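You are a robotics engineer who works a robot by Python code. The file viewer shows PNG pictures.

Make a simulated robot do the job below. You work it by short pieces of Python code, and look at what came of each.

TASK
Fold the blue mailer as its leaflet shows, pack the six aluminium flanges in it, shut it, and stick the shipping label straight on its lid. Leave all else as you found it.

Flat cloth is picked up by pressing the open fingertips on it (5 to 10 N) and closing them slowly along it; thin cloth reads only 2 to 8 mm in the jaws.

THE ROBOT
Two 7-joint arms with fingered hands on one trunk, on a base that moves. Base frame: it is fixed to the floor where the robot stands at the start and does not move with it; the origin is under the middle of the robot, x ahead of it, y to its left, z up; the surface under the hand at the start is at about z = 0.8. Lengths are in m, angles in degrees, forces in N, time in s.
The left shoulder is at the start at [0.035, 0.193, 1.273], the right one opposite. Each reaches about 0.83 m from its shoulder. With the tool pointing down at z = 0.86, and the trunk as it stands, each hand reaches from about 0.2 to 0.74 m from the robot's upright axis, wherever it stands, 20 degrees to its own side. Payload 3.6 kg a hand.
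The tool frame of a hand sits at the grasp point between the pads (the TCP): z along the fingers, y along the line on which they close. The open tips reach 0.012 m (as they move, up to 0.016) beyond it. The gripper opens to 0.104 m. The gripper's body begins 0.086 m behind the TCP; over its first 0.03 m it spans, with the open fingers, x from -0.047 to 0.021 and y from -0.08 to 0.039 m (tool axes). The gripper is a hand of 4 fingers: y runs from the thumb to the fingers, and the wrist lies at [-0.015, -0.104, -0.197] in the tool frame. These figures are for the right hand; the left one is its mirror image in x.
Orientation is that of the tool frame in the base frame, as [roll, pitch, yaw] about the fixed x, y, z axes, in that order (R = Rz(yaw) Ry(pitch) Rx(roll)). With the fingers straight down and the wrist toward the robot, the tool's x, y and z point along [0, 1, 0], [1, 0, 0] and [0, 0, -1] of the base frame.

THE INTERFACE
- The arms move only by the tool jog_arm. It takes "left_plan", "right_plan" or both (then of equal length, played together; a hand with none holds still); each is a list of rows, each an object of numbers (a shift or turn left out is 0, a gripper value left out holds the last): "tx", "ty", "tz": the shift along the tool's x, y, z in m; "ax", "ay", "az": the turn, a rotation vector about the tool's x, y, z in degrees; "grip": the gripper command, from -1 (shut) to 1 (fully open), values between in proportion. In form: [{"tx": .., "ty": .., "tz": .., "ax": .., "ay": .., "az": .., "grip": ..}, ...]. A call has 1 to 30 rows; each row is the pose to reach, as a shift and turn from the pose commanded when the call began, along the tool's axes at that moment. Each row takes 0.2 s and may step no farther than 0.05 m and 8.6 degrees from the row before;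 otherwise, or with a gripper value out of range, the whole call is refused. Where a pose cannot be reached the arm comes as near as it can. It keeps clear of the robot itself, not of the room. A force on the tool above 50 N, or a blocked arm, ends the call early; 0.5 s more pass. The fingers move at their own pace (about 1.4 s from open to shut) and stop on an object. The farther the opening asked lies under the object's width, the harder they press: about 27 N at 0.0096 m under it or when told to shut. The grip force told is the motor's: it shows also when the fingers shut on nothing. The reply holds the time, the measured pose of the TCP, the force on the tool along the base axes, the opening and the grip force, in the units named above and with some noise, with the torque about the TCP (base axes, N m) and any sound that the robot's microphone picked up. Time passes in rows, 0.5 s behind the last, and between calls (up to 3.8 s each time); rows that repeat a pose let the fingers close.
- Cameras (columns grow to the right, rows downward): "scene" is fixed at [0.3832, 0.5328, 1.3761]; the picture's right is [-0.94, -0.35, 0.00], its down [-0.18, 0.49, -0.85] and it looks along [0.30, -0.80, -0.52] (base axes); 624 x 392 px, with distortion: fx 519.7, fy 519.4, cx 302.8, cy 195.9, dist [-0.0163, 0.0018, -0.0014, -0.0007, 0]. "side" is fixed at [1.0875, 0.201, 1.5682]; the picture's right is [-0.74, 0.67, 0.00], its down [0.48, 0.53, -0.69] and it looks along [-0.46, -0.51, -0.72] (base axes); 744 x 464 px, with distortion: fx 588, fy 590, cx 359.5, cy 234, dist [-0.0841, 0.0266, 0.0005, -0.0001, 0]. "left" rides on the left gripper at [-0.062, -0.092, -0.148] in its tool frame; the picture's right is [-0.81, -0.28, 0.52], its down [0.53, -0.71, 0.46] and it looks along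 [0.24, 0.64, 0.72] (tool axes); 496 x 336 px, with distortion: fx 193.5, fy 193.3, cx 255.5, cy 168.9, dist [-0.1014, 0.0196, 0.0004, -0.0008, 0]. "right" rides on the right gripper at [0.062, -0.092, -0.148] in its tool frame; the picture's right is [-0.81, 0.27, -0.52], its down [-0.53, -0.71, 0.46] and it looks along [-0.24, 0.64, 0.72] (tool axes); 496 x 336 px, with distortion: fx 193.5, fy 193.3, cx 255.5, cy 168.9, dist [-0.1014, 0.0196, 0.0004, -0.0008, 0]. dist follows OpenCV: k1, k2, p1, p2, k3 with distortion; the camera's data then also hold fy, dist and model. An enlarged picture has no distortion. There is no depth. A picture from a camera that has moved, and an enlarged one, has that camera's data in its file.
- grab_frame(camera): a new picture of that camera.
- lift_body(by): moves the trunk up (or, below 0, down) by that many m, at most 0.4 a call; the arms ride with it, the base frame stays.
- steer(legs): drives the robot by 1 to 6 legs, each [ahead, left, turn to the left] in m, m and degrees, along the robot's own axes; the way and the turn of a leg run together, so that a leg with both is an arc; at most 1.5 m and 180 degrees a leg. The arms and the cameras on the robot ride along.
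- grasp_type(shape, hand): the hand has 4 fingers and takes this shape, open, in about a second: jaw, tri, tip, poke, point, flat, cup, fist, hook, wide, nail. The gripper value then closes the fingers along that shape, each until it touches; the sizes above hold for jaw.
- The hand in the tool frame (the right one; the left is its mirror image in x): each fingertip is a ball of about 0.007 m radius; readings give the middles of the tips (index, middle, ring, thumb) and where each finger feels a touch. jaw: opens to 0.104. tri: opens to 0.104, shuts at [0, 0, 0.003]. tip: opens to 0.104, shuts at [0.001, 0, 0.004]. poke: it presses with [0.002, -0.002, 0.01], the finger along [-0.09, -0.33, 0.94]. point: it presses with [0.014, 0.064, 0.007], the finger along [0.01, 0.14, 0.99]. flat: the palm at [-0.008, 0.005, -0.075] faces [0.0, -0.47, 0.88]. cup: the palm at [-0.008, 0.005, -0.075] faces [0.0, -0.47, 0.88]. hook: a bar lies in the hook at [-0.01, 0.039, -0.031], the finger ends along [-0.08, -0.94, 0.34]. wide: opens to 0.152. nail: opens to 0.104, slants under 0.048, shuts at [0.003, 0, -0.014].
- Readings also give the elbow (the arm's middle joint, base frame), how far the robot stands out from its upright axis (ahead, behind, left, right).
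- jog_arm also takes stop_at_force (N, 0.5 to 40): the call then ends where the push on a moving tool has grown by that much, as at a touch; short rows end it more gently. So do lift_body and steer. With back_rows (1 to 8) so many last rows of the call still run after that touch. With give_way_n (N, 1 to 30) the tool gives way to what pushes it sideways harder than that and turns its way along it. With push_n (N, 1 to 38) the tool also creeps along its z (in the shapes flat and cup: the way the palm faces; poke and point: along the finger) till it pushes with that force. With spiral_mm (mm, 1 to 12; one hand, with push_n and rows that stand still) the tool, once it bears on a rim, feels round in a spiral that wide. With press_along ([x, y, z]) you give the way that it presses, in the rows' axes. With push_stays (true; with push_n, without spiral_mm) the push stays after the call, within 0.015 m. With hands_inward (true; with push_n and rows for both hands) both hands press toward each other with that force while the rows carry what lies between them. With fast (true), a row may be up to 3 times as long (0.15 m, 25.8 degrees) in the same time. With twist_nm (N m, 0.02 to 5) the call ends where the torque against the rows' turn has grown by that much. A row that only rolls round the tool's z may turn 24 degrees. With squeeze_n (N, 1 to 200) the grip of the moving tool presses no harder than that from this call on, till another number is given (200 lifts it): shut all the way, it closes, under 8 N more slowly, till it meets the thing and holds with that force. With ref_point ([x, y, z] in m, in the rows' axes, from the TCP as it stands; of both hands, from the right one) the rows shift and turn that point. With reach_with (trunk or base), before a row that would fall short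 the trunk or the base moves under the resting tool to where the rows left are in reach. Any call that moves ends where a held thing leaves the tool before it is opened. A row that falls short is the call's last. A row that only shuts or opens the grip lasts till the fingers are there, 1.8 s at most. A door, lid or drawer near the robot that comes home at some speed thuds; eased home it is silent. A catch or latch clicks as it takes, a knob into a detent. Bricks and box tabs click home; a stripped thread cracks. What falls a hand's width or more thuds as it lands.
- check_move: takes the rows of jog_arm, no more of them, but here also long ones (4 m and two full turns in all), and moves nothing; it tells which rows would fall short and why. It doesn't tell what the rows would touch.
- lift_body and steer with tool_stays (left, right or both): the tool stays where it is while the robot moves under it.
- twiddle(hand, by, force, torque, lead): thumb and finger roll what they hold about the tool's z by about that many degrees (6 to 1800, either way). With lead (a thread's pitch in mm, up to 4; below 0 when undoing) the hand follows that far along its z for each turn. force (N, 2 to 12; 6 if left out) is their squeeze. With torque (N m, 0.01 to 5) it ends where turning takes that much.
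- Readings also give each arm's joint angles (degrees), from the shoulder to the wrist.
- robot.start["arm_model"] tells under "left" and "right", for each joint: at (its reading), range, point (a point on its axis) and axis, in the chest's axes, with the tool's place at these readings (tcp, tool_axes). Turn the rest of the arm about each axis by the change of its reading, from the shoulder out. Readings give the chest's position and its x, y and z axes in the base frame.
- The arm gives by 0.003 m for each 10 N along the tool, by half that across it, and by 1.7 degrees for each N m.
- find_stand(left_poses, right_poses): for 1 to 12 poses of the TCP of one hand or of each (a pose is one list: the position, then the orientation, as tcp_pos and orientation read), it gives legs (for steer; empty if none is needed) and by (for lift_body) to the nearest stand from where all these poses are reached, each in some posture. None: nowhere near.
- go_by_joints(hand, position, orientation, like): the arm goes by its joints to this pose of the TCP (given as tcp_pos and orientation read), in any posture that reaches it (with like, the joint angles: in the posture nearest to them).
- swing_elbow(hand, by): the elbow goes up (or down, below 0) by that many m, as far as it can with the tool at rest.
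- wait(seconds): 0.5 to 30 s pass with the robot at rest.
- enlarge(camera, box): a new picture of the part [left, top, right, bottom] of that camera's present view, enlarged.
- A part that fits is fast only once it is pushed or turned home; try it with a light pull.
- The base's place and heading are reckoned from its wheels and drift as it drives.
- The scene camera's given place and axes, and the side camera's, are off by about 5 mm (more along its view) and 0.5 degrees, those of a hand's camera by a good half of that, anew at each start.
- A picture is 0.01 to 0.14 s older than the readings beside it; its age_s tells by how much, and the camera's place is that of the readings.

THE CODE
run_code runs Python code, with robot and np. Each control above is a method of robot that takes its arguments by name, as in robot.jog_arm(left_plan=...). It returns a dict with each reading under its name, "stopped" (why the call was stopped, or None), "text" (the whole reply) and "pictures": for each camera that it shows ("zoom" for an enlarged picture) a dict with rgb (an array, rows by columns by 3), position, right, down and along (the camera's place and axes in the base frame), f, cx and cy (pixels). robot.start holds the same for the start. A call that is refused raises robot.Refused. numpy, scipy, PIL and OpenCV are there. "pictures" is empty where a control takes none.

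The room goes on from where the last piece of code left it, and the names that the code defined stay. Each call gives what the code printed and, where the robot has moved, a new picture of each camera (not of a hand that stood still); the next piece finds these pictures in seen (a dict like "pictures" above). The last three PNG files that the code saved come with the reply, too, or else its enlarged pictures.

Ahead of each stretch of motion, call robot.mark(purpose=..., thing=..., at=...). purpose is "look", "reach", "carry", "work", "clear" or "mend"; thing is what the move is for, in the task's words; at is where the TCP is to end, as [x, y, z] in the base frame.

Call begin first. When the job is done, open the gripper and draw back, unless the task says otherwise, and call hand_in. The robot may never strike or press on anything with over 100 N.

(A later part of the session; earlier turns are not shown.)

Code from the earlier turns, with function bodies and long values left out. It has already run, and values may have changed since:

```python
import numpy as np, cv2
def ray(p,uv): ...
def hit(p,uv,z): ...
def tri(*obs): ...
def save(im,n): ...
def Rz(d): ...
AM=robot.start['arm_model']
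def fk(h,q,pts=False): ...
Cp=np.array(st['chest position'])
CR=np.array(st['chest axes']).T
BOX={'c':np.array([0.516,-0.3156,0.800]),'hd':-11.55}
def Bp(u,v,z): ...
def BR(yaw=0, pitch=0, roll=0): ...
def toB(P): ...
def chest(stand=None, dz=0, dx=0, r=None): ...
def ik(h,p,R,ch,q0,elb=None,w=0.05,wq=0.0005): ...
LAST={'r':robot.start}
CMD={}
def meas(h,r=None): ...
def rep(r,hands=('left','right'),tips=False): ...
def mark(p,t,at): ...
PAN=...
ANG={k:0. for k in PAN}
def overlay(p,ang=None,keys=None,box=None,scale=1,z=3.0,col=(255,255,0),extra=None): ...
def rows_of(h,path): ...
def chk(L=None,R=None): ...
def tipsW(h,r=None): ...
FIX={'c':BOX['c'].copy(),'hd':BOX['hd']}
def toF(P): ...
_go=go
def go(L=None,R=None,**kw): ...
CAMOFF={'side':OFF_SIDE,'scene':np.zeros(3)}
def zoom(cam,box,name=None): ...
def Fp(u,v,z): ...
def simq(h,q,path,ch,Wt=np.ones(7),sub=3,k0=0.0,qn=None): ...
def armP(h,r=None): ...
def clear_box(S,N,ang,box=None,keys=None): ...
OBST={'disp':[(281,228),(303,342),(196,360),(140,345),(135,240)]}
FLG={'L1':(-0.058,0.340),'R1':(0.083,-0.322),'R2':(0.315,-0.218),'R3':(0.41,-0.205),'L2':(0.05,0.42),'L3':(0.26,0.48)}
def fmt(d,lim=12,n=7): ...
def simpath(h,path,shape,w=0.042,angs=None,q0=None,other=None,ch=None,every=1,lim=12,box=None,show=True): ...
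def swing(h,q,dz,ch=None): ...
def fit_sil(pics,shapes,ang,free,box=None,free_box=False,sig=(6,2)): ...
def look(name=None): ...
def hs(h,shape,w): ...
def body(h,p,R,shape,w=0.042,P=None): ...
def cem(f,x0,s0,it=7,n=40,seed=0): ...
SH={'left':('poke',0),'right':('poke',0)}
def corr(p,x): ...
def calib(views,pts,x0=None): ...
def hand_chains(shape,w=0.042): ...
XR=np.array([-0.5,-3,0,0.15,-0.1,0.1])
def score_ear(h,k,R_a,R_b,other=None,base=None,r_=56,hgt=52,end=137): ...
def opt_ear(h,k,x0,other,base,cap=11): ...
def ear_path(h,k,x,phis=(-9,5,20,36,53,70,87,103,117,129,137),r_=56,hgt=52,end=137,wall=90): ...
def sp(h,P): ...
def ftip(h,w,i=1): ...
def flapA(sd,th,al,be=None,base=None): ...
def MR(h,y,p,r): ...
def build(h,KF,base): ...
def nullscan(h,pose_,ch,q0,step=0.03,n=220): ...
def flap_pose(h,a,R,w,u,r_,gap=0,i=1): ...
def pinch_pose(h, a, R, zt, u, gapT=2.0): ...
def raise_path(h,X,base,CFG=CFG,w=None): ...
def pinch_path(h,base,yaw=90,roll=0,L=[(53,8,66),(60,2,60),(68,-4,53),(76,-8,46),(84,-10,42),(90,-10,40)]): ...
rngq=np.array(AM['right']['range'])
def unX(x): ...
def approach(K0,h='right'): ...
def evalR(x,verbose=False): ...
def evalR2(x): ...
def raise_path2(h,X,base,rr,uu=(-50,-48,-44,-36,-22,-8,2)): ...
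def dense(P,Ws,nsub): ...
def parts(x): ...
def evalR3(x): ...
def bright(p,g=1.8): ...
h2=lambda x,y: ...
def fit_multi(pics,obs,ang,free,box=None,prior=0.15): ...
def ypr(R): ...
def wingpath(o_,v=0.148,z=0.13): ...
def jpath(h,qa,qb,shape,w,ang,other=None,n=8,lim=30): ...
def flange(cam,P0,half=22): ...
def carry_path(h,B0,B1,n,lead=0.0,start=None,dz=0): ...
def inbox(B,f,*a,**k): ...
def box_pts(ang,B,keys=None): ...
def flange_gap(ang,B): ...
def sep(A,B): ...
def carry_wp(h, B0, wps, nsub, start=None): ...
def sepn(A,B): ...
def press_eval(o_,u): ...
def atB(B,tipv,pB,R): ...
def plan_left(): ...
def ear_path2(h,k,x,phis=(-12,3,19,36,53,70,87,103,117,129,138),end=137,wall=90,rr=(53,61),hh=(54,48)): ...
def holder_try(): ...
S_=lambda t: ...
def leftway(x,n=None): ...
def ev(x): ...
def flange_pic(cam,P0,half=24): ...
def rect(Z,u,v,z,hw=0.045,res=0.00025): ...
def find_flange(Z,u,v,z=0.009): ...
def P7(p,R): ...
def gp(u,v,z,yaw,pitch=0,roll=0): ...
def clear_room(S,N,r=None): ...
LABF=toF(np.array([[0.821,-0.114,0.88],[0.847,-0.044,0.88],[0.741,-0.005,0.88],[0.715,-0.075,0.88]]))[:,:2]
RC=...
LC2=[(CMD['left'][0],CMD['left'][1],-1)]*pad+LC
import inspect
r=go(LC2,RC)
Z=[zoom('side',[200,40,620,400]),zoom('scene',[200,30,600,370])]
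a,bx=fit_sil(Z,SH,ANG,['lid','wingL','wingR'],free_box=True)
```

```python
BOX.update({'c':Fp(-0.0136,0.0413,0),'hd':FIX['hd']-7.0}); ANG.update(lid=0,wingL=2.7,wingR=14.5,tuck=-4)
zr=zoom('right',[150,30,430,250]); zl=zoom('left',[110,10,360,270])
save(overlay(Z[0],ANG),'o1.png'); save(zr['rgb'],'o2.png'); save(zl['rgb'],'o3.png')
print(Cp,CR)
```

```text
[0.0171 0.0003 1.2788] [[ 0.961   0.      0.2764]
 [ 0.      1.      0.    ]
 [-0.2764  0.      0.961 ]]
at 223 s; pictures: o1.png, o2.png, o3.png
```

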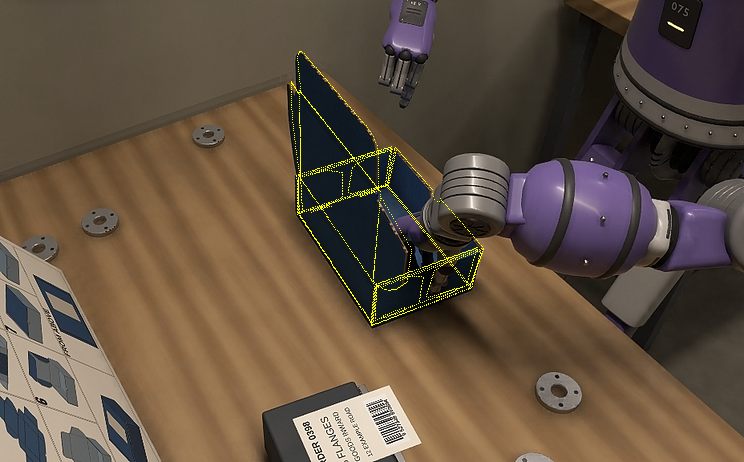

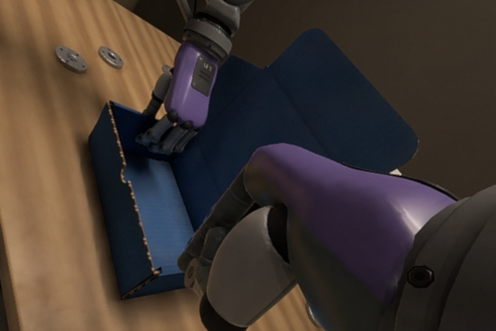

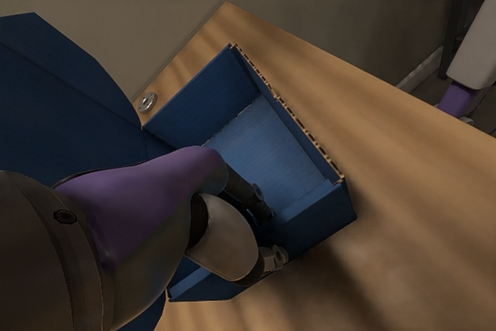

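```python
for k in PAN: print(k,PAN[k])
print(FLG, OBST, LABF)
Rp=[P7(*gp(u,v,0.004,y)) for u,v,y in [(0.0785,-0.321,-20),(0.309,-0.22,-10),(0.404,-0.212,-10),(0.115,0.0,0)]]
Lp=[P7(*gp(u,v,0.004,y)) for u,v,y in [(-0.052,0.353,-45),(0.0475,0.419,0),(0.254,0.477,20),(0.115,0.07,0)]]
print(robot.find_stand(left_poses=Lp,right_poses=Rp))
```

```text
base (None, None, None, [(77, 118.5), (77, -118.5), (-77, -118.5), (-77, 118.5)])
front ('base', (-77, 0), (-1, 0), [(-77, 116), (-77, -116), (-151.5, -116), (np.float64(-151.5), np.float64(-10.5)), (np.float64(-146.25), np.float64(-9.093266739736606)), (np.float64(-142.4067332602634), np.float64(-5.249999999999999)), (np.float64(-141.0), np.float64(0.0)), (np.float64(-142.4067332602634), np.float64(5.249999999999999)), (np.float64(-146.25), np.float64(9.093266739736606)), (np.float64(-151.5), np.float64(10.5)), (-151.5, 116)])
back ('base', (77, 0), (1, 0), [(77, 116), (77, -116), (153, -116), (153, 116)])
lid ('back', (153, 0), (1, 0), [(153, 107.5), (153, -107.5), (302.5, -107.5), (302.5, 107.5)])
tuck ('lid', (302.5, 0), (1, 0), [(302.5, 103), (302.5, -103), (np.float64(349.5), np.float64(-103.0)), (np.float64(356.29837387624883), np.float64(-101.92324335849338)), (np.float64(362.4312755504344), np.float64(-98.79837387624885)), (np.float64(367.29837387624883), np.float64(-93.9312755504344)), (np.float64(370.4232433584934), np.float64(-87.79837387624885)), (np.float64(371.5), np.float64(-81.0)), (np.float64(371.5), np.float64(81.0)), (np.float64(370.4232433584934), np.float64(87.79837387624885)), (np.float64(367.29837387624883), np.float64(93.9312755504344)), (np.float64(362.4312755504344), np.float64(98.79837387624885)), (np.float64(356.29837387624883), np.float64(101.92324335849338)), (np.float64(349.5), np.float64(103.0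))])
feL ('front', (0, 115.5), (0, 1), [(-80, 115.5), (-80, 184), (-84, 188), (-132, 188), (-146, 163), (-149.5, 115.5)])
beL ('back', (0, 115.5), (0, 1), [(80, 115.5), (80, 184), (84, 188), (134, 188), (147.5, 163), (151, 115.5)])
sideL ('base', (0, 118.5), (0, 1), [(78, 118.5), (78, 195), (-78, 195), (-78, 118.5)])
spL ('sideL', (0, 195), (0, 1), [(74, 195), (74, 201.5), (-74, 201.5), (-74, 195)])
inL ('spL', (0, 201.5), (0, 1), [(74, 201.5), (71, 274.5), (55, 274.5), (53, 278), (28, 278), (26, 274.5), (-26, 274.5), (-28, 278), (-53, 278), (-55, 274.5), (-71, 274.5), (-74, 201.5)])
wingL ('lid', (0, 107.5), (0, 1), [(155, 107.5), (157, 118), (162, 129), (171, 141), (190, 157), (220, 174), (273, 174), (296, 107.5)])
feR ('front', (0, -115.5), (0, -1), [(-80, -115.5), (-80, -184), (-84, -188), (-132, -188), (-146, -163), (-149.5, -115.5)])
beR ('back', (0, -115.5), (0, -1), [(80, -115.5), (80, -184), (84, -188), (134, -188), (147.5, -163), (151, -115.5)])
sideR ('base', (0, -118.5), (0, -1), [(78, -118.5), (78, -195), (-78, -195), (-78, -118.5)])
spR ('sideR', (0, -195), (0, -1), [(74, -195), (74, -201.5), (-74, -201.5), (-74, -195)])
inR ('spR', (0, -201.5), (0, -1), [(74, -201.5), (71, -274.5), (55, -274.5), (53, -278), (28, -278), (26, -274.5), (-26, -274.5), (-28, -278), (-53, -278), (-55, -274.5), (-71, -274.5), (-74, -201.5)])
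wingR ('lid', (0, -107.5), (0, -1), [(155, -107.5), (157, -118), (162, -129), (171, -141), (190, -157), (220, -174), (273, -174), (296, -107.5)])
{'L1': (np.float64(-0.052039618426644785), np.float64(0.3527091935300788)), 'R1': (np.float64(0.07849999999999996), np.float64(-0.32125000000000004)), 'R2': (np.float64(0.30874999999999997), np.float64(-0.21975000000000006)), 'R3': (np.float64(0.40374999999999994), np.float64(-0.21175000000000005)), 'L2': (np.float64(0.04749999999999996), np.float64(0.41874999999999996)), 'L3': (np.float64(0.25425), np.float64(0.47705))} {'disp': [(281, 228), (303, 342), (196, 360), (140, 345), (135, 240)]} [[0.2589 0.2537]
 [0.2722 0.3272]
 [0.161  0.3468]
 [0.1477 0.2733]]
{'stopped': None, 'text': 'legs: [[0.225, -0.075, 0.0]]\nby: -0.1', 'legs': [[0.225, -0.075, 0.0]], 'by': -0.1, 'pictures': {}}
at 223 s; pictures: scene, side
```

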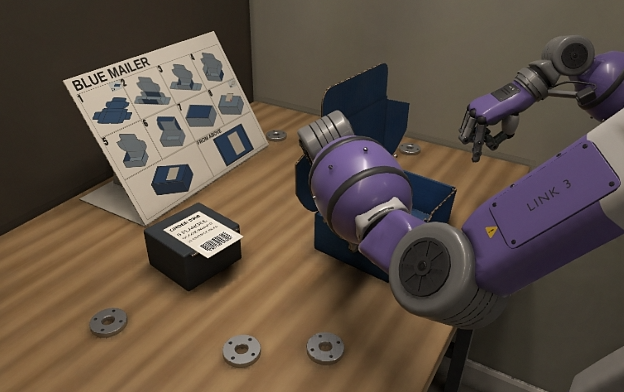

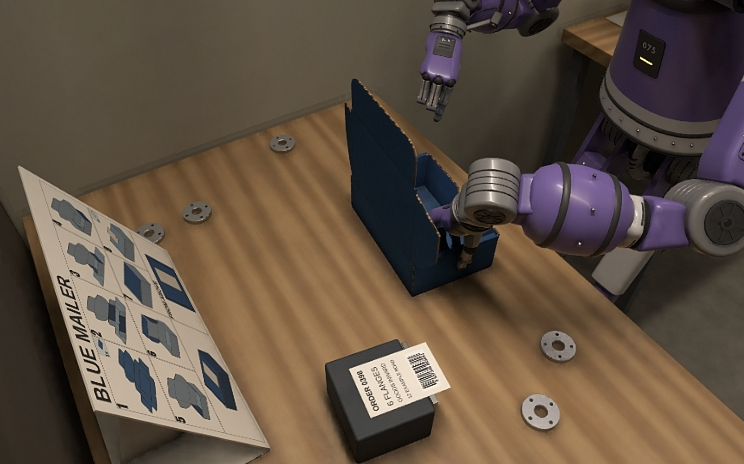

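```python
for nm,h,y,p in [('R3','right',-10,0),('R3','right',-10,8),('R3','right',-10,-8),('R2','right',-10,0),('R1','right',-20,0),('L3','left',15,0),('L2','left',0,0),('L1','left',0,0)]:
    u,v=FLG[nm]; o=robot.find_stand(**{h+'_poses':[P7(*gp(u,v,0.004,y,p))]}); print(nm,y,p,o['text'].replace('\n',' '))
r=LAST['r']; print(r['robot x, y, heading'],r['stands out'],r['chest position'],r['chest axes'],r['trunk travel left (down, up)'])
def chestF(u,v,hd,dz=0,dx=0):
    Rb=Rz(FIX['hd']+hd); o=Fp(u,v,0); o[2]=0
    return o+Rb@(Cp+np.array([dx,0,dz])),Rb@CR
x,y,hd=r['robot x, y, heading']; print(toF([x,y,0.8]),hd-FIX['hd'])
for h in ('left','right'):
    print(h,np.array(AM[h]['point']).round(3),AM[h]['at'])
```

```text
R3 -10 0 legs: [[0.225, -0.075, 0.0]] by: -0.1
R3 -10 8 legs: [[0.225, 0.0, 0.0]] by: -0.1
R3 -10 -8 legs: [[0.225, -0.075, 0.0]] by: -0.2
R2 -10 0 legs: [[0.15, 0.0, 0.0]] by: -0.1
R1 -20 0 legs: [] by: -0.1
L3 15 0 legs: [[0.075, 0.075, 0.0]] by: -0.1
L2 0 0 legs: [] by: 0.0
L1 0 0 legs: [] by: 0.0
[0.1046, -0.1186, -11.8] [0.517, 0.26, 0.35, 0.416] [0.1206, -0.1196, 1.2769] [[0.9398, -0.1942, -0.2813], [0.2024, 0.9793, 0.0001], [0.2755, -0.057, 0.9596]] [-0.495, 0.041]
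[-0.4454  0.1226  0.    ] -1.6294357193232063
left [[ 0.02   0.125  0.   ]
 [ 0.02   0.193  0.   ]
 [ 0.092  0.246 -0.026]
 [ 0.279  0.352 -0.075]
 [ 0.323  0.275 -0.036]
 [ 0.355  0.102  0.05 ]
 [ 0.399  0.102  0.017]] [70.51, 35.11, -57.14, 120.18, 33.71, -97.74, 63.05]
right [[ 0.02  -0.125  0.   ]
 [ 0.02  -0.193  0.   ]
 [ 0.019 -0.285  0.012]
 [ 0.045 -0.502  0.044]
 [ 0.128 -0.454  0.048]
 [ 0.262 -0.31   0.046]
 [ 0.306 -0.31   0.013]] [6.08, 97.53, 1.14, 137.52, 55.85, -56.61, 61.4]
at 223 s; pictures: scene, side
```

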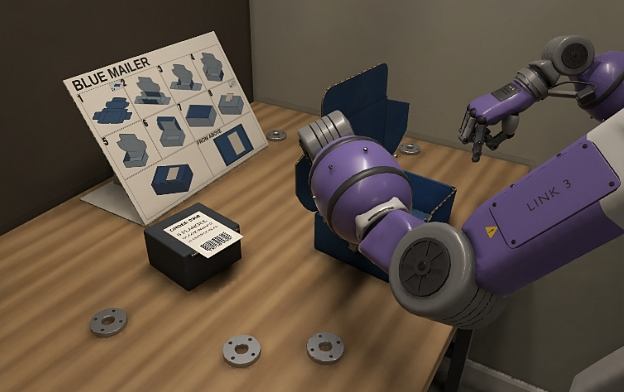

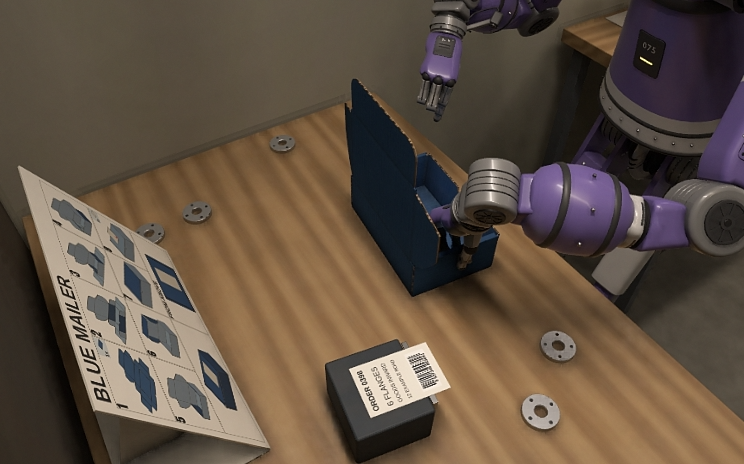

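```python
QN={'right':np.array([40,30,-20,90,20,-40,20.]),'left':np.array([40,30,-20,90,20,-40,20.])}
def bestik(h,pose_,c,seeds=None,elb=None):
    out=[]
    for q0 in (seeds or [QN[h]]):
        q,e1,e2,P=ik(h,pose_[0],pose_[1],c,q0,elb=elb); out.append((e1+e2/1000,q,P))
    out.sort(key=lambda x:x[0]); return out[0]
import time
t0=time.time()
for st in [(-0.315,0.10,3,-0.11),(-0.29,0.10,3,-0.11),(-0.29,0.08,3,-0.11),(-0.29,0.08,8,-0.11),(-0.29,0.08,8,-0.15),(-0.27,0.08,5,-0.11)]:
    c=chestF(*st); print(st)
    for nm,h,y,p in [('R3','right',-10,0),('R3','right',-10,10),('R2','right',-10,0),('R1','right',-20,0),('L3','left',15,0),('L2','left',0,0),('L1','left',-30,0)]:
        u,v=FLG[nm]; e,q,P=bestik(h,gp(u,v,0.008,y,p),c); print('   ',nm,y,p,'e%.0f'%(e*1000),q.round(0).astype(int),'elb',(toF(P[3])*1000).round(0),'d',round(np.linalg.norm(P[5]-P[1]),3))
print(time.time()-t0)
z=zoom('side',[540,0,744,330])
```

```text
(-0.315, 0.1, 3, -0.11)
    R3 -10 0 e0 [ 80  18 -21  22  24 -48   5] elb [  17. -163.  258.] d 0.6
    R3 -10 10 e0 [ 66  24 -22  46  20 -46  15] elb [ -23. -192.  198.] d 0.575
    R2 -10 0 e0 [ 52  34 -19  74  26 -68  21] elb [ -82. -246.  165.] d 0.513
    R1 -20 0 e0 [ -1  38  25 118  30 -75  22] elb [-304. -294.  128.] d 0.358
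    L3 15 0 e0 [ 48  36 -18  80  27 -69  22] elb [-136.  477.  159.] d 0.496
    L2 0 0 e0 [  1  49   3 129  34 -69  26] elb [-326.  531.  161.] d 0.313
    L1 -30 0 e0 [ 20  94 -50 142  21 -31  51] elb [-286.  608.  363.] d 0.253
(-0.29, 0.1, 3, -0.11)
    R3 -10 0 e0 [ 69  24 -21  45  24 -58  12] elb [   9. -194.  210.] d 0.577
    R3 -10 10 e0 [ 59  27 -21  59  20 -51  19] elb [ -23. -211.  176.] d 0.552
    R2 -10 0 e0 [ 47  36 -18  82  27 -70  23] elb [ -79. -260.  158.] d 0.491
    R1 -20 0 e0 [ -6  35  29 122  31 -76  20] elb [-302. -283.  123.] d 0.342
    L3 15 0 e0 [ 43  38 -17  88  28 -70  25] elb [-134.  489.  154.] d 0.474
    L2 0 0 e0 [ -6  46   9 133  34 -70  22] elb [-329.  517.  153.] d 0.295
    L1 -30 0 e3 [ 32  97 -66 144  12 -28  57] elb [-271.  608.  376.] d 0.242
(-0.29, 0.08, 3, -0.11)
    R3 -10 0 e0 [ 68  23 -22  47  22 -59  15] elb [   9. -207.  205.] d 0.573
    R3 -10 10 e0 [ 59  25 -21  60  17 -53  21] elb [ -22. -222.  172.] d 0.548
    R2 -10 0 e0 [ 47  35 -18  84  25 -71  25] elb [ -76. -271.  153.] d 0.486
    R1 -20 0 e0 [ -5  34  27 125  28 -77  23] elb [-301. -299.  120.] d 0.33
    L3 15 0 e0 [ 44  40 -16  85  30 -69  22] elb [-136.  476.  160.] d 0.482
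    L2 0 0 e0 [ -7  45  13 130  37 -69  18] elb [-335.  496.  154.] d 0.305
    L1 -30 0 e0 [ 30 100 -65 142  10 -24  60] elb [-275.  586.  394.] d 0.249
(-0.29, 0.08, 8, -0.11)
    R3 -10 0 e0 [ 62  30 -19  55  24 -62  17] elb [   9. -219.  192.] d 0.558
    R3 -10 10 e0 [ 53  31 -17  66  18 -54  24] elb [ -21. -233.  165.] d 0.534
    R2 -10 0 e0 [ 41  40 -14  88  27 -71  28] elb [ -74. -282.  155.] d 0.472
    R1 -20 0 e0 [-10  29  36 127  29 -78  19] elb [-299. -283.  115.] d 0.322
    L3 15 0 e0 [ 50  34 -20  81  28 -69  19] elb [-136.  463.  158.] d 0.496
    L2 0 0 e0 [  2  54  -1 128  37 -65  25] elb [-331.  522.  176.] d 0.316
    L1 -30 0 e0 [ 20  94 -49 141  27 -27  42] elb [-306.  588.  365.] d 0.258
(-0.29, 0.08, 8, -0.15)
    R3 -10 0 e0 [ 64  31 -19  60  25 -68  18] elb [  13. -227.  162.] d 0.548
    R3 -10 10 e0 [ 55  33 -17  71  20 -61  24] elb [ -17. -241.  135.] d 0.522
    R2 -10 0 e0 [ 44  42 -13  92  29 -77  28] elb [ -66. -289.  128.] d 0.46
    R1 -20 0 e0 [ -7  30  40 131  32 -86  18] elb [-282. -287.   74.] d 0.304
    L3 15 0 e0 [ 52  35 -20  84  30 -74  20] elb [-130.  471.  130.] d 0.484
    L2 0 0 e0 [  5  53   4 132  42 -73  24] elb [-323.  525.  137.] d 0.298
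    L1 -30 0 e4 [ 40  99 -62 144  43 -28  31] elb [-321.  586.  349.] d 0.242
(-0.27, 0.08, 5, -0.11)
    R3 -10 0 e0 [ 61  28 -20  60  23 -64  19] elb [  10. -227.  183.] d 0.548
    R3 -10 10 e0 [ 52  30 -19  70  17 -56  24] elb [ -20. -238.  157.] d 0.524
    R2 -10 0 e0 [ 41  39 -15  91  26 -73  28] elb [ -72. -286.  149.] d 0.462
    R1 -20 0 e0 [-11  29  33 129  29 -77  20] elb [-300. -283.  117.] d 0.314
    L3 15 0 e0 [ 42  40 -17  89  30 -70  23] elb [-135.  480.  156.] d 0.47
    L2 0 0 e0 [ -9  45  13 132  37 -68  17] elb [-336.  493.  155.] d 0.296
    L1 -30 0 e0 [ 30 100 -67 144   7 -24  60] elb [-274.  586.  395.] d 0.242
13.670632362365723
at 223 s; pictures: 582_zoom.png
```

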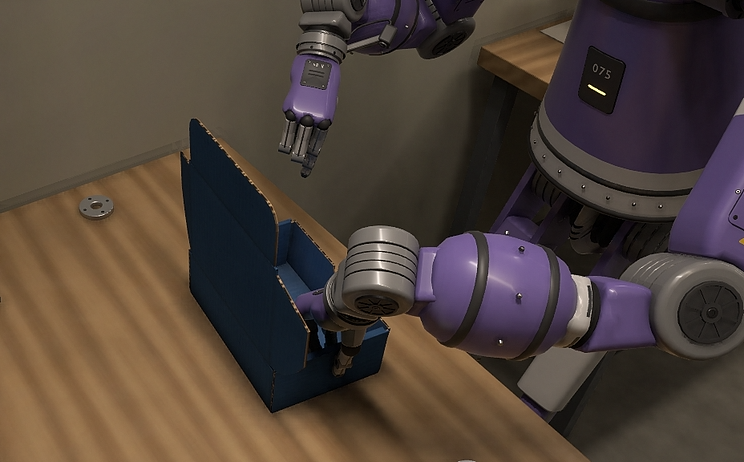

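```python
def future(st):
    x,y,hd=LAST['r']['robot x, y, heading']; o=np.array([x,y,0.8]); d=(BOX['c']-o)@Rz(hd)
    return {'c':Fp(st[0],st[1],0)+Rz(FIX['hd']+st[2])@d,'hd':BOX['hd']-hd+FIX['hd']+st[2]}
def test(h,pose_,c,B,shape='jaw',w=0.072,ang=None,seeds=None,elb=None,lim=25,tag=''):
    e,q,P=bestik(h,pose_,c,seeds,elb); S,N=body(h,pose_[0],pose_[1],shape,w,P); d=clear_box(S,N,ang or ANG,B); d.update({k:v for k,v in clear_room(S,N).items() if k[0]!='table' or k[1] in('forearm','elbow','upper')})
    print('   ',tag,'e%.0f'%(e*1000),q.round(0).astype(int),'elb',(toF(P[3])*1000).round(0),'d',round(np.linalg.norm(P[5]-P[1]),3),fmt(d,lim)); return q
for st in [(-0.30,0.088,4.4,-0.11),(-0.30,0.075,4.4,-0.11)]:
    B=future(st); print(st,(toF(B['c'])*1000).round(0),B['hd']-FIX['hd'])
    for dz in (0,st[3]):
        c=chestF(*st[:3],dz); print(' dz',dz)
        for nm,h,y in [('R3','right',-5),('R3','right',10),('R2','right',0),('R2','right',15),('R1','right',-20),('L3','left',15),('L2','left',0),('L1','left',-20)]:
            u,v=FLG[nm]; test(h,gp(u,v,0.008,y,0),c,B,tag=f'{nm} {y}')
        for h,s in (('right',-1),('left',1)):
            for z in (0.01,0.1):
                test(h,inbox(B,lambda:(Bp(-0.003,s*0.035,z),BR(0,0,0))),c,B,tag=f'box {h} {z}')
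```

```text
-81. -247.  252.] d 0.543 R2/thumb3:9 R2/index2:10 R2/middle2:11 R2/thumb2:15 R3/index2:16 wingR/cam:17 R2/ring2:18
    R2 15 e0 [ 48  33 -20  56  49 -48 -19] elb [ -72. -248.  260.] d 0.557 R2/thumb3:9 R2/index2:10 R2/middle2:11 R2/thumb2:15 R3/middle2:15 R3/ring2:17 R2/ring2:18
    R1 -20 e0 [ -8  34  16 108  22 -55  27] elb [-313. -290.  231.] d 0.402 R1/thumb3:9 R1/index2:10 R1/middle2:11 R1/thumb2:15 R1/ring2:18 R1/index1:20 R1/middle1:20
    L3 15 e0 [ 44  30 -21  65  25 -51  18] elb [-136.  444.  245.] d 0.537 L3/thumb3:9 L3/index2:10 L3/middle2:11 L3/thumb2:15 L3/ring2:18 L3/index1:20 L3/middle1:20
    L2 0 e0 [ -1  48 -10 113  26 -49  26] elb [-331.  509.  262.] d 0.379 L2/thumb3:9 L2/index2:10 L2/middle2:11 L2/thumb2:15 L2/ring2:18 L2/index1:20 L2/middle1:20
    L1 -20 e0 [-20  57 -11 127  22 -37  22] elb [-377.  536.  316.] d 0.322 L1/thumb3:9 L1/index2:10 L1/middle2:11 L1/thumb2:15 L1/ring2:18 L1/index1:20 L1/middle1:20
    box right 0.01 e0 [ 19  15 -29 108  -8 -74  39] elb [-203. -164.  170.] d 0.399 base/middle2:-4 base/index2:-3 base/thumb3:-2 base/ring2:-0 back/index1:12 back/index0:12 back/middle0:14
    box right 0.1 e0 [ 26  17 -30 121  -3 -91  39] elb [-166. -174.  180.] d 0.346 lid/index1:13 lid/index0:13 lid/middle0:14 lid/middle1:14 lid/ring1:16 lid/ring0:16 lid/middle2:24
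    box left 0.01 e0 [ 27   2 -41  96 -14 -73  38] elb [-197.  279.  171.] d 0.446 base/middle2:-4 base/index2:-3 base/thumb3:-2 base/ring2:-0 back/index1:12 back/index0:12 back/middle0:14
    box left 0.1 e0 [ 34   2 -43 108  -9 -90  37] elb [-164.  284.  182.] d 0.399 lid/index1:13 lid/index0:13 lid/middle0:14 lid/middle1:14 lid/ring1:16 lid/ring0:16 lid/middle2:24
 dz -0.11
    R3 -5 e0 [ 70  24 -21  42  28 -56   5] elb [  10. -199.  216.] d 0.582 R3/thumb3:9 R3/index2:10 R3/middle2:11 R3/thumb2:15 R3/ring2:18 R2/thumb3:19 R3/index1:20
    R3 10 e0 [ 74  24 -17  33  39 -54 -21] elb [  19. -198.  234.] d 0.592 R3/thumb3:9 R3/index2:10 R3/middle2:11 R3/thumb2:15 R3/ring2:18 R2/thumb3:19 R3/index1:20
    R2 0 e0 [ 48  39 -19  80  35 -66  13] elb [ -80. -276.  167.] d 0.498 R2/thumb3:9 R2/index2:10 R2/middle2:11 R2/thumb2:15 R3/index2:16 wingR/cam:17 R2/ring2:18
    R2 15 e0 [ 50  40 -19  75  49 -63  -7] elb [ -75. -283.  176.] d 0.513 R2/thumb3:9 R2/index2:10 R2/middle2:11 R2/thumb2:15 R3/middle2:15 R3/ring2:17 R2/ring2:18
    R1 -20 e0 [ -5  34  29 123  29 -77  22] elb [-301. -292.  121.] d 0.339 R1/thumb3:9 R1/index2:10 R1/middle2:11 R1/thumb2:15 R1/ring2:18 R1/index1:20 R1/middle1:20
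    L3 15 e0 [ 47  37 -18  82  29 -69  21] elb [-136.  473.  159.] d 0.491 L3/thumb3:9 L3/index2:10 L3/middle2:11 L3/thumb2:15 L3/ring2:18 L3/index1:20 L3/middle1:20
    L2 0 e0 [ -2  49   6 129  36 -68  23] elb [-330.  518.  162.] d 0.311 L2/thumb3:9 L2/index2:10 L2/middle2:11 L2/thumb2:15 L2/ring2:18 L2/index1:20 L2/middle1:20
    L1 -20 e2 [ 27  95 -60 144  10 -35  66] elb [-288.  596.  366.] d 0.242 L1/thumb3:9 L1/index2:10 L1/middle2:11 L1/thumb2:15 L1/ring2:18 L1/index1:20 L1/middle1:20
    box right 0.01 e0 [ 28  18 -30 123  -1 -95  39] elb [-155. -174.   74.] d 0.336 base/middle2:-4 base/index2:-3 base/thumb3:-2 base/ring2:-0 table/elbow:12 back/index1:12 back/index0:12
    box right 0.1 e0 [  41   18  -30  130    7 -113   40] elb [ -93. -169.  101.] d 0.305 lid/index1:13 lid/index0:13 lid/middle0:14 lid/middle1:14 lid/ring1:16 lid/ring0:16 lid/middle2:24
    box left 0.01 e0 [ 36   2 -43 111  -8 -94  37] elb [-154.  284.   76.] d 0.39 base/middle2:-4 base/index2:-3 base/thumb3:-2 base/ring2:-0 back/index1:12 back/index0:12 back/middle0:14
    box left 0.1 e0 [  47    0  -43  117   -2 -110   38] elb [-99. 278. 106.] d 0.364 lid/index1:13 lid/index0:13 lid/middle0:14 lid/middle1:14 lid/ring1:16 lid/ring0:16 lid/middle2:24
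(-0.3, 0.075, 4.4, -0.11) [138.  39.   0.] -0.9705642806767916
 dz 0
    R3 -5 e13 [ 74  15 -18  11  28 -30  -4] elb [  27. -166.  335.] d 0.603 R3/thumb3:9 R3/index2:10 R3/middle2:11 wingR/forearm:15 R3/thumb2:15 R3/ring2:18 R2/thumb3:19
    R3 10 e20 [ 73  17 -11  11  41 -33 -34] elb [  25. -177.  335.] d 0.603 R3/thumb3:9 R3/index2:10 R3/middle2:11 R3/thumb2:15 R3/ring2:18 R2/thumb3:19 R3/index1:20
    R2 0 e0 [ 45  31 -22  64  31 -49  10] elb [ -81. -255.  250.] d 0.54 wingR/cam:4 R2/thumb3:9 R2/index2:10 R2/middle2:11 R2/thumb2:15 R3/index2:16 R2/ring2:18
    R2 15 e0 [ 48  32 -21  58  48 -48 -16] elb [ -73. -259.  258.] d 0.553 R2/thumb3:9 R2/index2:10 R2/middle2:11 R2/thumb2:15 R3/middle2:15 R3/ring2:17 R2/ring2:18
    R1 -20 e0 [ -8  33  15 109  20 -57  28] elb [-313. -297.  228.] d 0.396 R1/thumb3:9 R1/index2:10 R1/middle2:11 R1/thumb2:15 R1/ring2:18 R1/index1:20 R1/middle1:20
    L3 15 e0 [ 45  31 -20  63  27 -50  16] elb [-135.  435.  249.] d 0.541 L3/thumb3:9 L3/index2:10 L3/middle2:11 L3/thumb2:15 L3/ring2:18 L3/index1:20 L3/middle1:20
    L2 0 e0 [ -2  50  -9 112  28 -47  25] elb [-331.  502.  269.] d 0.384 L2/thumb3:9 L2/index2:10 L2/middle2:11 L2/thumb2:15 L2/ring2:18 L2/index1:20 L2/middle1:20
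    L1 -20 e0 [-22  59  -9 125  25 -34  21] elb [-377.  528.  325.] d 0.327 L1/thumb3:9 L1/index2:10 L1/middle2:11 L1/thumb2:15 L1/ring2:18 L1/index1:20 L1/middle1:20
    box right 0.01 e0 [ 19  15 -29 108  -8 -74  39] elb [-203. -177.  170.] d 0.399 base/middle2:-4 base/index2:-3 base/thumb3:-2 base/ring2:-0 back/index1:12 back/index0:12 back/middle0:14
    box right 0.1 e0 [ 26  17 -30 121  -3 -91  39] elb [-166. -187.  180.] d 0.346 lid/index1:13 lid/index0:13 lid/middle0:14 lid/middle1:14 lid/ring1:16 lid/ring0:16 lid/middle2:24
    box left 0.01 e0 [ 27   2 -41  96 -14 -73  38] elb [-197.  266.  171.] d 0.446 base/middle2:-4 base/index2:-3 base/thumb3:-2 base/ring2:-0 back/index1:12 back/index0:12 back/middle0:14
    box left 0.1 e0 [ 34   2 -43 108  -9 -90  37] elb [-164.  271.  182.] d 0.399 lid/index1:13 lid/index0:13 lid/middle0:14 lid/middle1:14 lid/ring1:16 lid/ring0:16 lid/middle2:24
 dz -0.11
    R3 -5 e0 [ 70  23 -21  43  27 -57   7] elb [   9. -208.  213.] d 0.579 R3/thumb3:9 R3/index2:10 R3/middle2:11 R3/thumb2:15 R3/ring2:18 wingR/forearm:18 R2/thumb3:19
    R3 10 e0 [ 73  23 -18  35  39 -55 -18] elb [  17. -209.  228.] d 0.589 R3/thumb3:9 R3/index2:10 R3/middle2:11 R3/thumb2:15 R3/ring2:18 R2/thumb3:19 R3/index1:20
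    R2 0 e0 [ 48  38 -19  81  34 -67  15] elb [ -78. -284.  164.] d 0.495 wingR/cam:4 R2/thumb3:9 R2/index2:10 R2/middle2:11 R2/thumb2:15 R3/index2:16 R2/ring2:18
    R2 15 e0 [ 50  40 -20  76  48 -63  -5] elb [ -74. -292.  174.] d 0.509 R2/thumb3:9 R2/index2:10 R2/middle2:11 R2/thumb2:15 R3/middle2:15 R3/ring2:17 R2/ring2:18
    R1 -20 e0 [ -5  34  27 125  27 -78  23] elb [-301. -302.  118.] d 0.331 R1/thumb3:9 R1/index2:10 R1/middle2:11 R1/thumb2:15 R1/ring2:18 R1/index1:20 R1/middle1:20
    L3 15 e0 [ 48  37 -18  80  30 -68  20] elb [-137.  464.  162.] d 0.496 L3/thumb3:9 L3/index2:10 L3/middle2:11 L3/thumb2:15 L3/ring2:18 L3/index1:20 L3/middle1:20
    L2 0 e0 [ -3  49   8 128  38 -67  20] elb [-334.  504.  163.] d 0.318 L2/thumb3:9 L2/index2:10 L2/middle2:11 L2/thumb2:15 L2/ring2:18 L2/index1:20 L2/middle1:20
    L1 -20 e0 [ 25  97 -59 143   8 -33  68] elb [-290.  583.  379.] d 0.246 L1/thumb3:9 L1/index2:10 L1/middle2:11 L1/thumb2:15 L1/ring2:18 L1/index1:20 L1/middle1:20
    box right 0.01 e0 [ 28  18 -30 123  -1 -95  39] elb [-155. -187.   74.] d 0.336 base/middle2:-4 base/index2:-3 base/thumb3:-2 base/ring2:-0 table/elbow:12 back/index1:12 back/index0:12
    box right 0.1 e0 [  41   18  -30  130    7 -113   40] elb [ -93. -182.  101.] d 0.305 lid/index1:13 lid/index0:13 lid/middle0:14 lid/middle1:14 lid/ring1:16 lid/ring0:16 lid/middle2:24
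    box left 0.01 e0 [ 36   2 -43 111  -8 -94  37] elb [-154.  271.   76.] d 0.39 base/middle2:-4 base/index2:-3 base/thumb3:-2 base/ring2:-0 back/index1:12 back/index0:12 back/middle0:14
    box left 0.1 e0 [  47    0  -43  117   -2 -110   38] elb [-99. 265. 106.] d 0.364 lid/index1:13 lid/index0:13 lid/middle0:14 lid/middle1:14 lid/ring1:16 lid/ring0:16 lid/middle2:24
at 223 s; pictures: none, as the robot has not moved
```

```python
x,y,hd=LAST['r']['robot x, y, heading']; O=np.array([x,y,0]); Rr=Rz(hd)
def robpt(p,uv,lat):
    d=ray(p,uv) ; d=d[1] if isinstance(d,tuple) else d
    o=(p['position']-O)@Rr; d=d@Rr; t=(lat-o[1])/d[1]; return (o+t*d).round(3)
for nm,uv,lats in [('ring front',(548,165),(-0.05,0,0.05)),('R thigh top',(530,195),(-0.15,-0.1,-0.05)),('R thigh low',(497,250),(-0.15,-0.1,-0.05)),('crotch',(580,245),(0,)),('L thigh',(620,260),(0.05,0.1,0.15)),('L shin',(540,385),(0.05,0.1,0.15))]:
    try: print(nm,[robpt(z,uv,l) for l in lats])
    except Exception as e: print(nm,e)
a=zoom('left',[340,0,496,170]); b=zoom('right',[0,120,160,336]); c=zoom('scene',[480,250,624,392])
```

```text
ring front 'float' object is not subscriptable
R thigh top 'float' object is not subscriptable
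R thigh low 'float' object is not subscriptable
crotch 'float' object is not subscriptable
L thigh 'float' object is not subscriptable
L shin 'float' object is not subscriptable
at 223 s; pictures: 583_zoom.png, 584_zoom.png, 585_zoom.png
```

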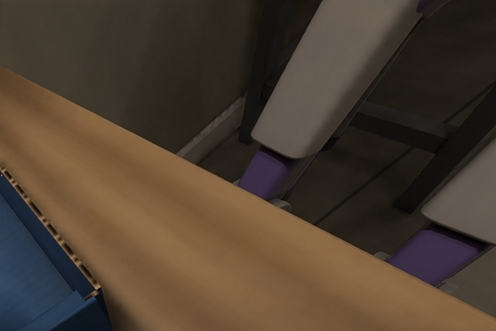

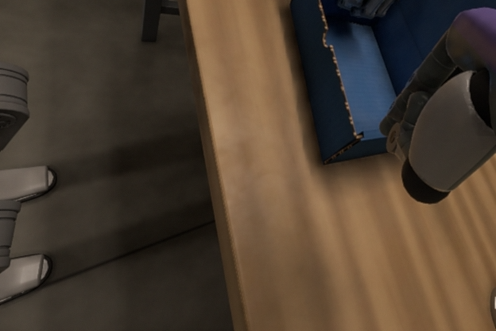

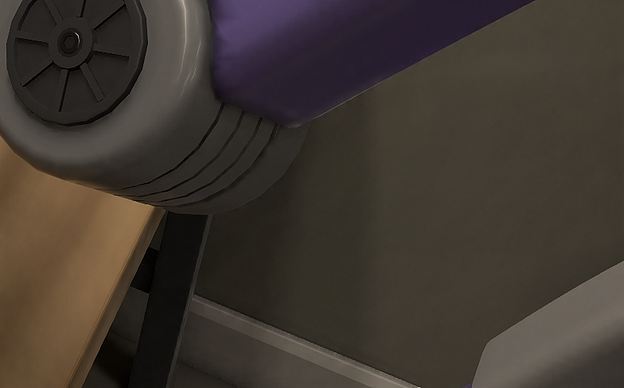

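```python
zs=zoom('side',[540,0,744,330])
for nm,uv,lats in [('ring front',(548,165),(-0.1,-0.05,0)),('R thigh top',(530,195),(-0.15,-0.1,-0.05)),('R thigh low',(497,250),(-0.15,-0.1,-0.05)),('crotch',(580,245),(0,)),('L thigh',(620,260),(0.05,0.1,0.15)),('L shin',(540,385),(0.05,0.1,0.15))]:
    print(nm,[robpt(zs,uv,l) for l in lats])
X,e=tri((a,(422,210)),(zs,(520,385))); print('white low end L',((X-O)@Rr).round(3),e)
X,e=tri((c,(487,342)),(zs,(520,385))); print('white low end L (scene)',((X-O)@Rr).round(3),e)
print('scene',[robpt(c,(624,262),l) for l in (0.05,0.1,0.15)],[robpt(c,(487,342),l) for l in (0.05,0.1,0.15)])
print('leftcam R white',[robpt(a,(255,135),l) for l in (-0.15,-0.1)],[robpt(a,(325,0),l) for l in (-0.15,-0.1)])
print('feet',((hit(b,(55,180),0.03)-O)@Rr).round(3),((hit(b,(50,268),0.03)-O)@Rr).round(3))
print(robot.start['text'][:1500] if 'text' in robot.start else robot.start.keys())
```

```text
ring front [array([-0.078, -0.1  ,  0.865]), array([ 0.001, -0.05 ,  0.922]), array([0.081, 0.   , 0.98 ])]
R thigh top [array([-0.139, -0.15 ,  0.754]), array([-0.061, -0.1  ,  0.815]), array([ 0.017, -0.05 ,  0.877])]
R thigh low [array([-0.101, -0.15 ,  0.648]), array([-0.026, -0.1  ,  0.717]), array([ 0.049, -0.05 ,  0.786])]
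crotch [array([-0.078,  0.   ,  0.778])]
L thigh [array([-0.113,  0.05 ,  0.77 ]), array([-0.004,  0.1  ,  0.856]), array([0.105, 0.15 , 0.942])]
L shin [array([-0.056,  0.05 ,  0.508]), array([0.047, 0.1  , 0.622]), array([0.15 , 0.15 , 0.736])]
white low end L [0.031 0.06  0.568] [0.003302532095171197, 0.003302532095171155]
white low end L (scene) [0.099 0.078 0.716] [0.054826975585956714, 0.054826975585956506]
scene [array([0.034, 0.05 , 0.842]), array([0.042, 0.1  , 0.884]), array([0.05 , 0.15 , 0.925])] [array([0.075, 0.05 , 0.757]), array([0.08 , 0.1  , 0.805]), array([0.085, 0.15 , 0.853])]
leftcam R white [array([ 0.015, -0.15 ,  0.545]), array([ 0.084, -0.1  ,  0.631])] [array([-0.042, -0.15 ,  0.672]), array([ 0.038, -0.1  ,  0.734])]
feet [0.095 0.095 0.03 ] [ 0.093 -0.102  0.03 ]
t: 0.0
left_tcp_pos: [0.4742, 0.0869, 1.0311]
left_orientation: [-180.0, 0.0, 90.0]
left_contact_force: [-0.6, -0.6, 0.1]
left_ft_torque: [-0.02, -0.01, -0.01]
left_grip_width: 0.1036
left_finger_force: 0.0
left_shape: jaw
left_fingertips: [[-0.0057, 0.0584, 0.0036], [0.0112, 0.0593, 0.0046], [0.028, 0.0604, 0.0002], [0.0002, -0.0585, 0.0018]]
left_joint angles: [70.5, 35.1, -57.1, 120.2, 33.7, -97.7, 63.0]
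left_elbow: [0.2662, 0.3507, 1.1263]
right_tcp_pos: [0.3846, -0.2956, 1.0535]
right_orientation: [180.0, -0.1, 90.0]
right_contact_force: [-0.7, 0.5, -0.3]
right_ft_torque: [-0.01, -0.03, 0.01]
right_grip_width: 0.1039
right_finger_force: 0.2
right_shape: jaw
right_fingertips: [[0.0067, 0.0576, 0.0024], [-0.0112, 0.0591, 0.0037], [-0.0279, 0.0596, 0.0002], [-0.0006, -0.0596, 0.0017]]
right_joint angles: [6.1, 97.5, 1.1, 137.5, 55.9, -56.6, 61.4]
right_elbow: [0.0727, -0.501, 1.3071]
trunk travel left (down, up): [-0.496, 0.04]
robot x, y, heading: [-0.0003, -0.0016, -0.0]
stands out: [0.551, 0.26, 0.426, 0.573]
chest position: [0.0171, 0.0003, 1.2788]
chest axes: [[0.961, 0.0, -0.2764], [0.0, 1.0, 0.0], [0.2764, 0.0, 0.961]]
at 223 s; pictures: 586_zoom.png
```

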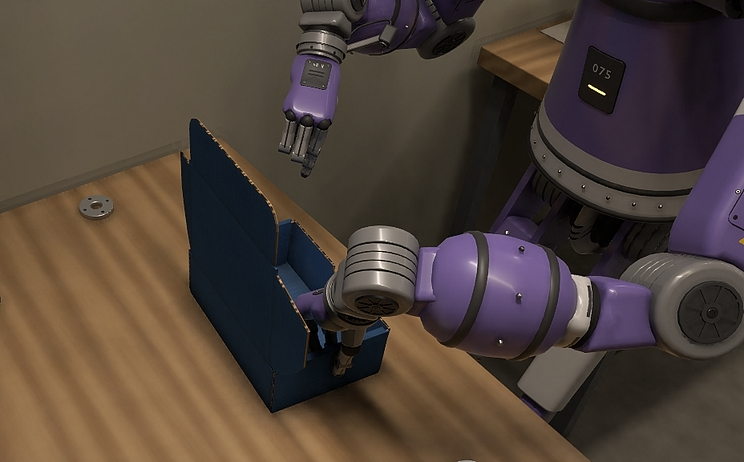

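```python
Bf=future((-0.30,0.08,6.0)); pl=meas('left')[0]; x0,y0,hd0=LAST['r']['robot x, y, heading']
pend=Bf['c']+Rz(Bf['hd'])@toB(pl); print((toF(Bf['c'])*1000).round(0),Bf['hd']-FIX['hd'],toF(pend))
relL=(toB(pl),Rz(-BOX['hd'])@meas('left')[1])
mark('carry','blue mailer',pend)
r=robot.steer(legs=[[0.144,-0.047,7.6]]); rep(r)
x,y,hd=r['robot x, y, heading']; print('robot FIX',toF([x,y,0.8]),hd-FIX['hd'],r['stands out'])
for h in ('left','right'): CMD[h]=meas(h)
Z=[zoom('side',[150,40,570,400]),zoom('scene',[160,30,560,370])]
```

```text
[139.  57.   0.] 0.6294357193232081 [0.131  0.1741 0.046 ]
t 224.3 stopped: None
  left tcpB [128.9 149.3  46.3] F [-1.5 -0.3  2.5] w 0.0115 ff 27.6 elbowB [-0.129  0.324  0.234] q [  51   19  -43   84 -121   86  121]
  right tcpB [  67.5 -110.5  145. ] F [-0.3 -0.9  0.5] w 0.0 ff 0.1 elbowB [-0.245 -0.335  0.207] q [  -5   28   13  140 -126   75  150]
   | left_touch: [[-0.0054, 0.007, 0.0041], [0.011, 0.0049, 0.0018], [0.027, 0.0045, -0.001], [0.0004, -0.0042, 0.0004]]
robot FIX [-0.2993  0.0879  0.    ] 5.870564280676795 [0.517, 0.26, 0.351, 0.416]
at 224 s; pictures: scene, right, left, side, 588_zoom.png, 589_zoom.png
```

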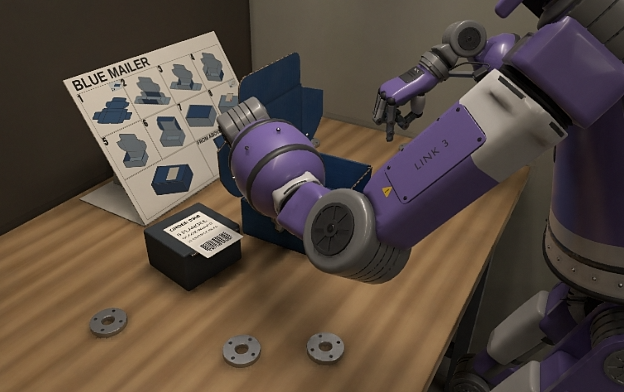

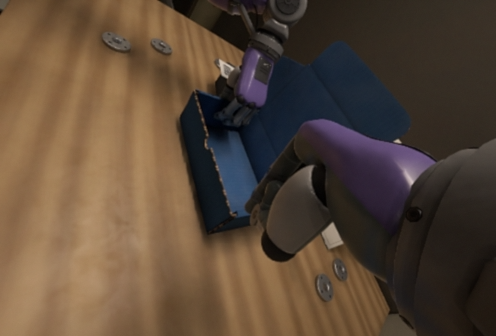

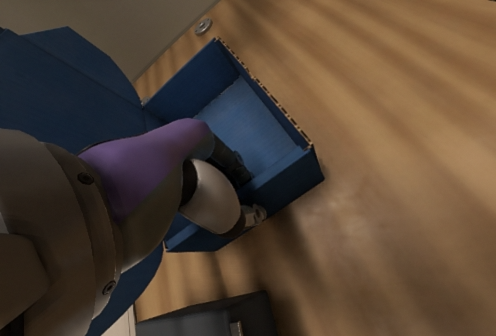

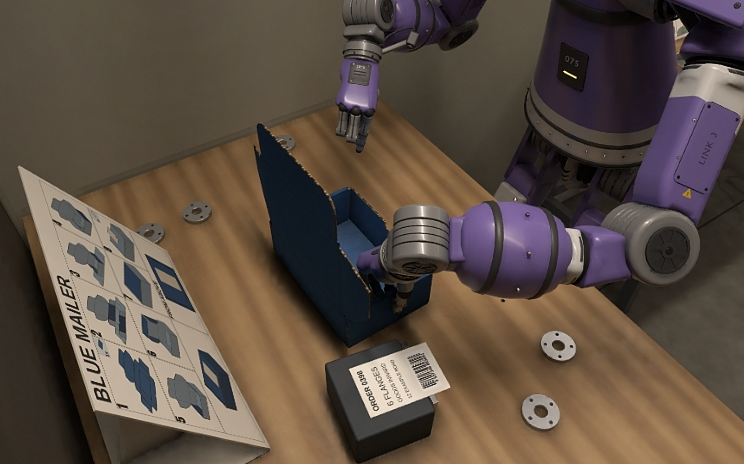

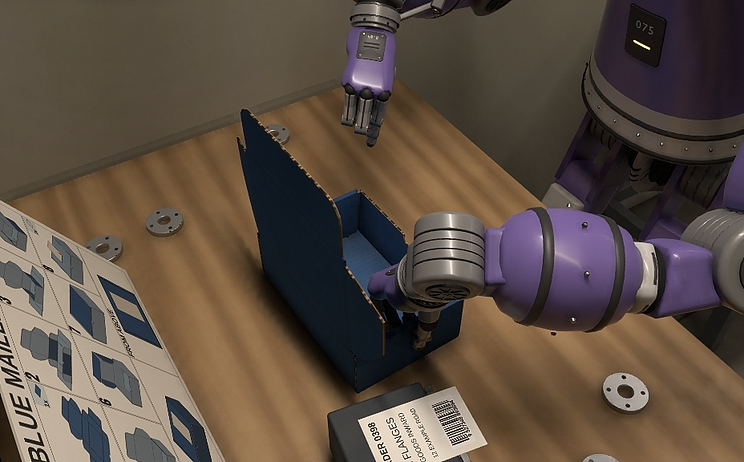

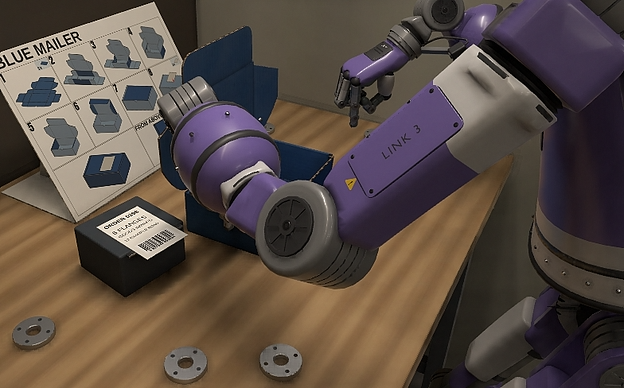

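```python
pl,Rl=meas('left'); Rb=Rl@relL[1].T; hdb=np.degrees(np.arctan2(Rb[1,0],Rb[0,0])); cb=pl-Rz(hdb)@relL[0]; cb[2]=0.8
BOXO={'c':cb,'hd':hdb}; print('odom box',(toF(cb)*1000).round(1),hdb-FIX['hd'])
BOX.update(BOXO)
a2,bx2=fit_sil(Z[:1],SH,ANG,['lid','wingL','wingR','tuck'],free_box=True)
a3,bx3=fit_sil(Z,SH,ANG,['lid','wingL','wingR','tuck'],free_box=True)
print(CAMOFF); print(XR)
T=np.vstack([tipsW('right'),tipsW('left')]) if True else None
zz=zoom('side',[310,95,400,165]); save(overlay(zz,ANG,keys=['base'],extra=T),'o1.png')
z2=zoom('scene',[350,80,440,150]); save(overlay(z2,ANG,keys=['base'],extra=T),'o2.png')
z3=zoom('side',[340,260,460,350]); save(overlay(z3,ANG,extra=T),'o3.png')
```

```text
odom box [140.1  56.4   0. ] 0.5000000000000053
sil {'lid': 1.9, 'wingL': 2.7, 'wingR': 14.8, 'tuck': -10.5} box [145.8  57.9   0. ] 2.1
sil {'lid': 1.2, 'wingL': 0.5, 'wingR': 14.1, 'tuck': -8.2} box [145.8  57.7   0. ] 2.15
{'side': array([ 0.0017, -0.0003,  0.    ]), 'scene': array([0., 0., 0.])}
[-0.5  -3.    0.    0.15 -0.1   0.1 ]
at 224 s; pictures: o1.png, o2.png, o3.png
```

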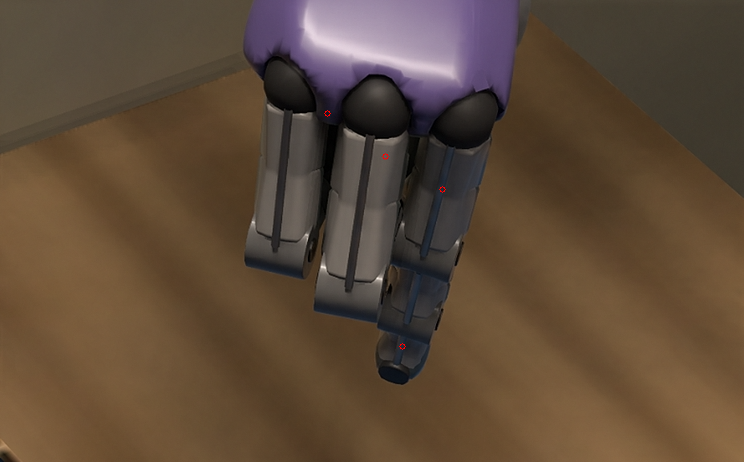

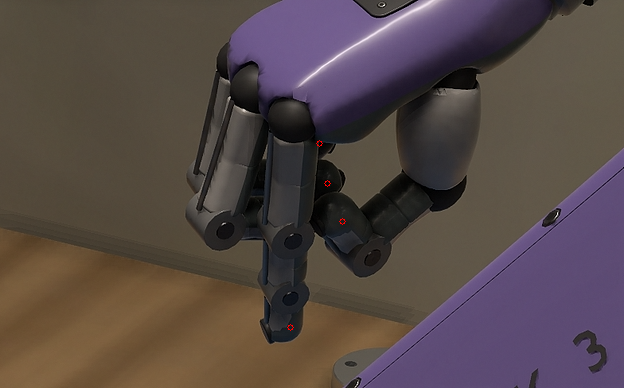

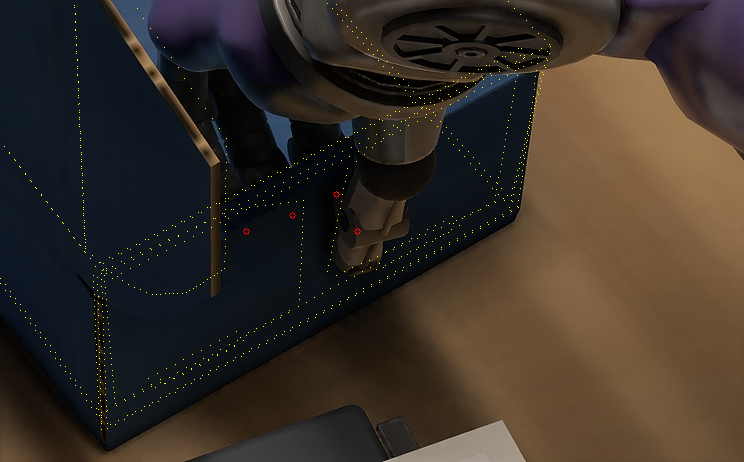

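```python
BOX.update({'c':Fp(0.144,0.057,0),'hd':FIX['hd']+2.0}); ANG.update(lid=1.5,wingL=2,wingR=14.5,tuck=-8)
zr=corr(zoom('right',[150,50,330,260]),XR); zl=zoom('left',[130,20,350,260])
save(overlay(zr,ANG),'o1.png'); save(overlay(zl,ANG),'o2.png')
ims=[]
for nm in FLG:
    u,v=FLG[nm]
    for cam in ('right','left','side','scene'):
        Zf=flange_pic(cam,Fp(u,v,0.009))
        if Zf is None: continue
        if cam=='right': Zf=corr(Zf,XR)
        (uu,vv),s,rb,im=find_flange(Zf,u,v)
        print(nm,cam,round((uu-u)*1000,1),round((vv-v)*1000,1),'score',round(float(s),2),rb)
        if s>0.25: ims.append(cv2.resize(im,(160,160)))
while len(ims)%6: ims.append(np.zeros((160,160,3),np.uint8))
save(np.vstack([np.hstack(ims[i:i+6]) for i in range(0,len(ims),6)]),'o3.png')
```

```text
L1 right -2.8 10.0 score 0.86 19.5
L1 side -0.0 0.2 score 1.04 19.5
L1 scene 4.2 -3.8 score 0.92 19.5
R1 left 0.7 -0.0 score 0.81 19.5
R1 side -5.8 11.0 score 0.41 18.0
R1 scene 5.0 5.2 score 0.22 19.5
R2 right -2.5 -1.8 score 0.69 19.5
R2 left 15.7 20.0 score 0.33 19.5
R2 side -0.0 -0.0 score 0.89 19.5
R2 scene -15.3 5.0 score 0.23 18.0
R3 right -2.8 -19.8 score 0.77 18.5
R3 left 20.0 12.0 score 0.37 19.5
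R3 side -0.0 0.2 score 0.35 19.5
R3 scene 0.5 -7.8 score 0.19 19.5
L2 right -1.0 11.7 score 0.78 19.5
L2 side -0.0 -0.0 score 0.79 19.5
L2 scene 4.5 -4.5 score 0.82 19.5
L3 right -7.0 -19.0 score 0.47 18.5
L3 scene 4.5 -4.3 score 0.72 19.5
at 224 s; pictures: o1.png, o2.png, o3.png
```

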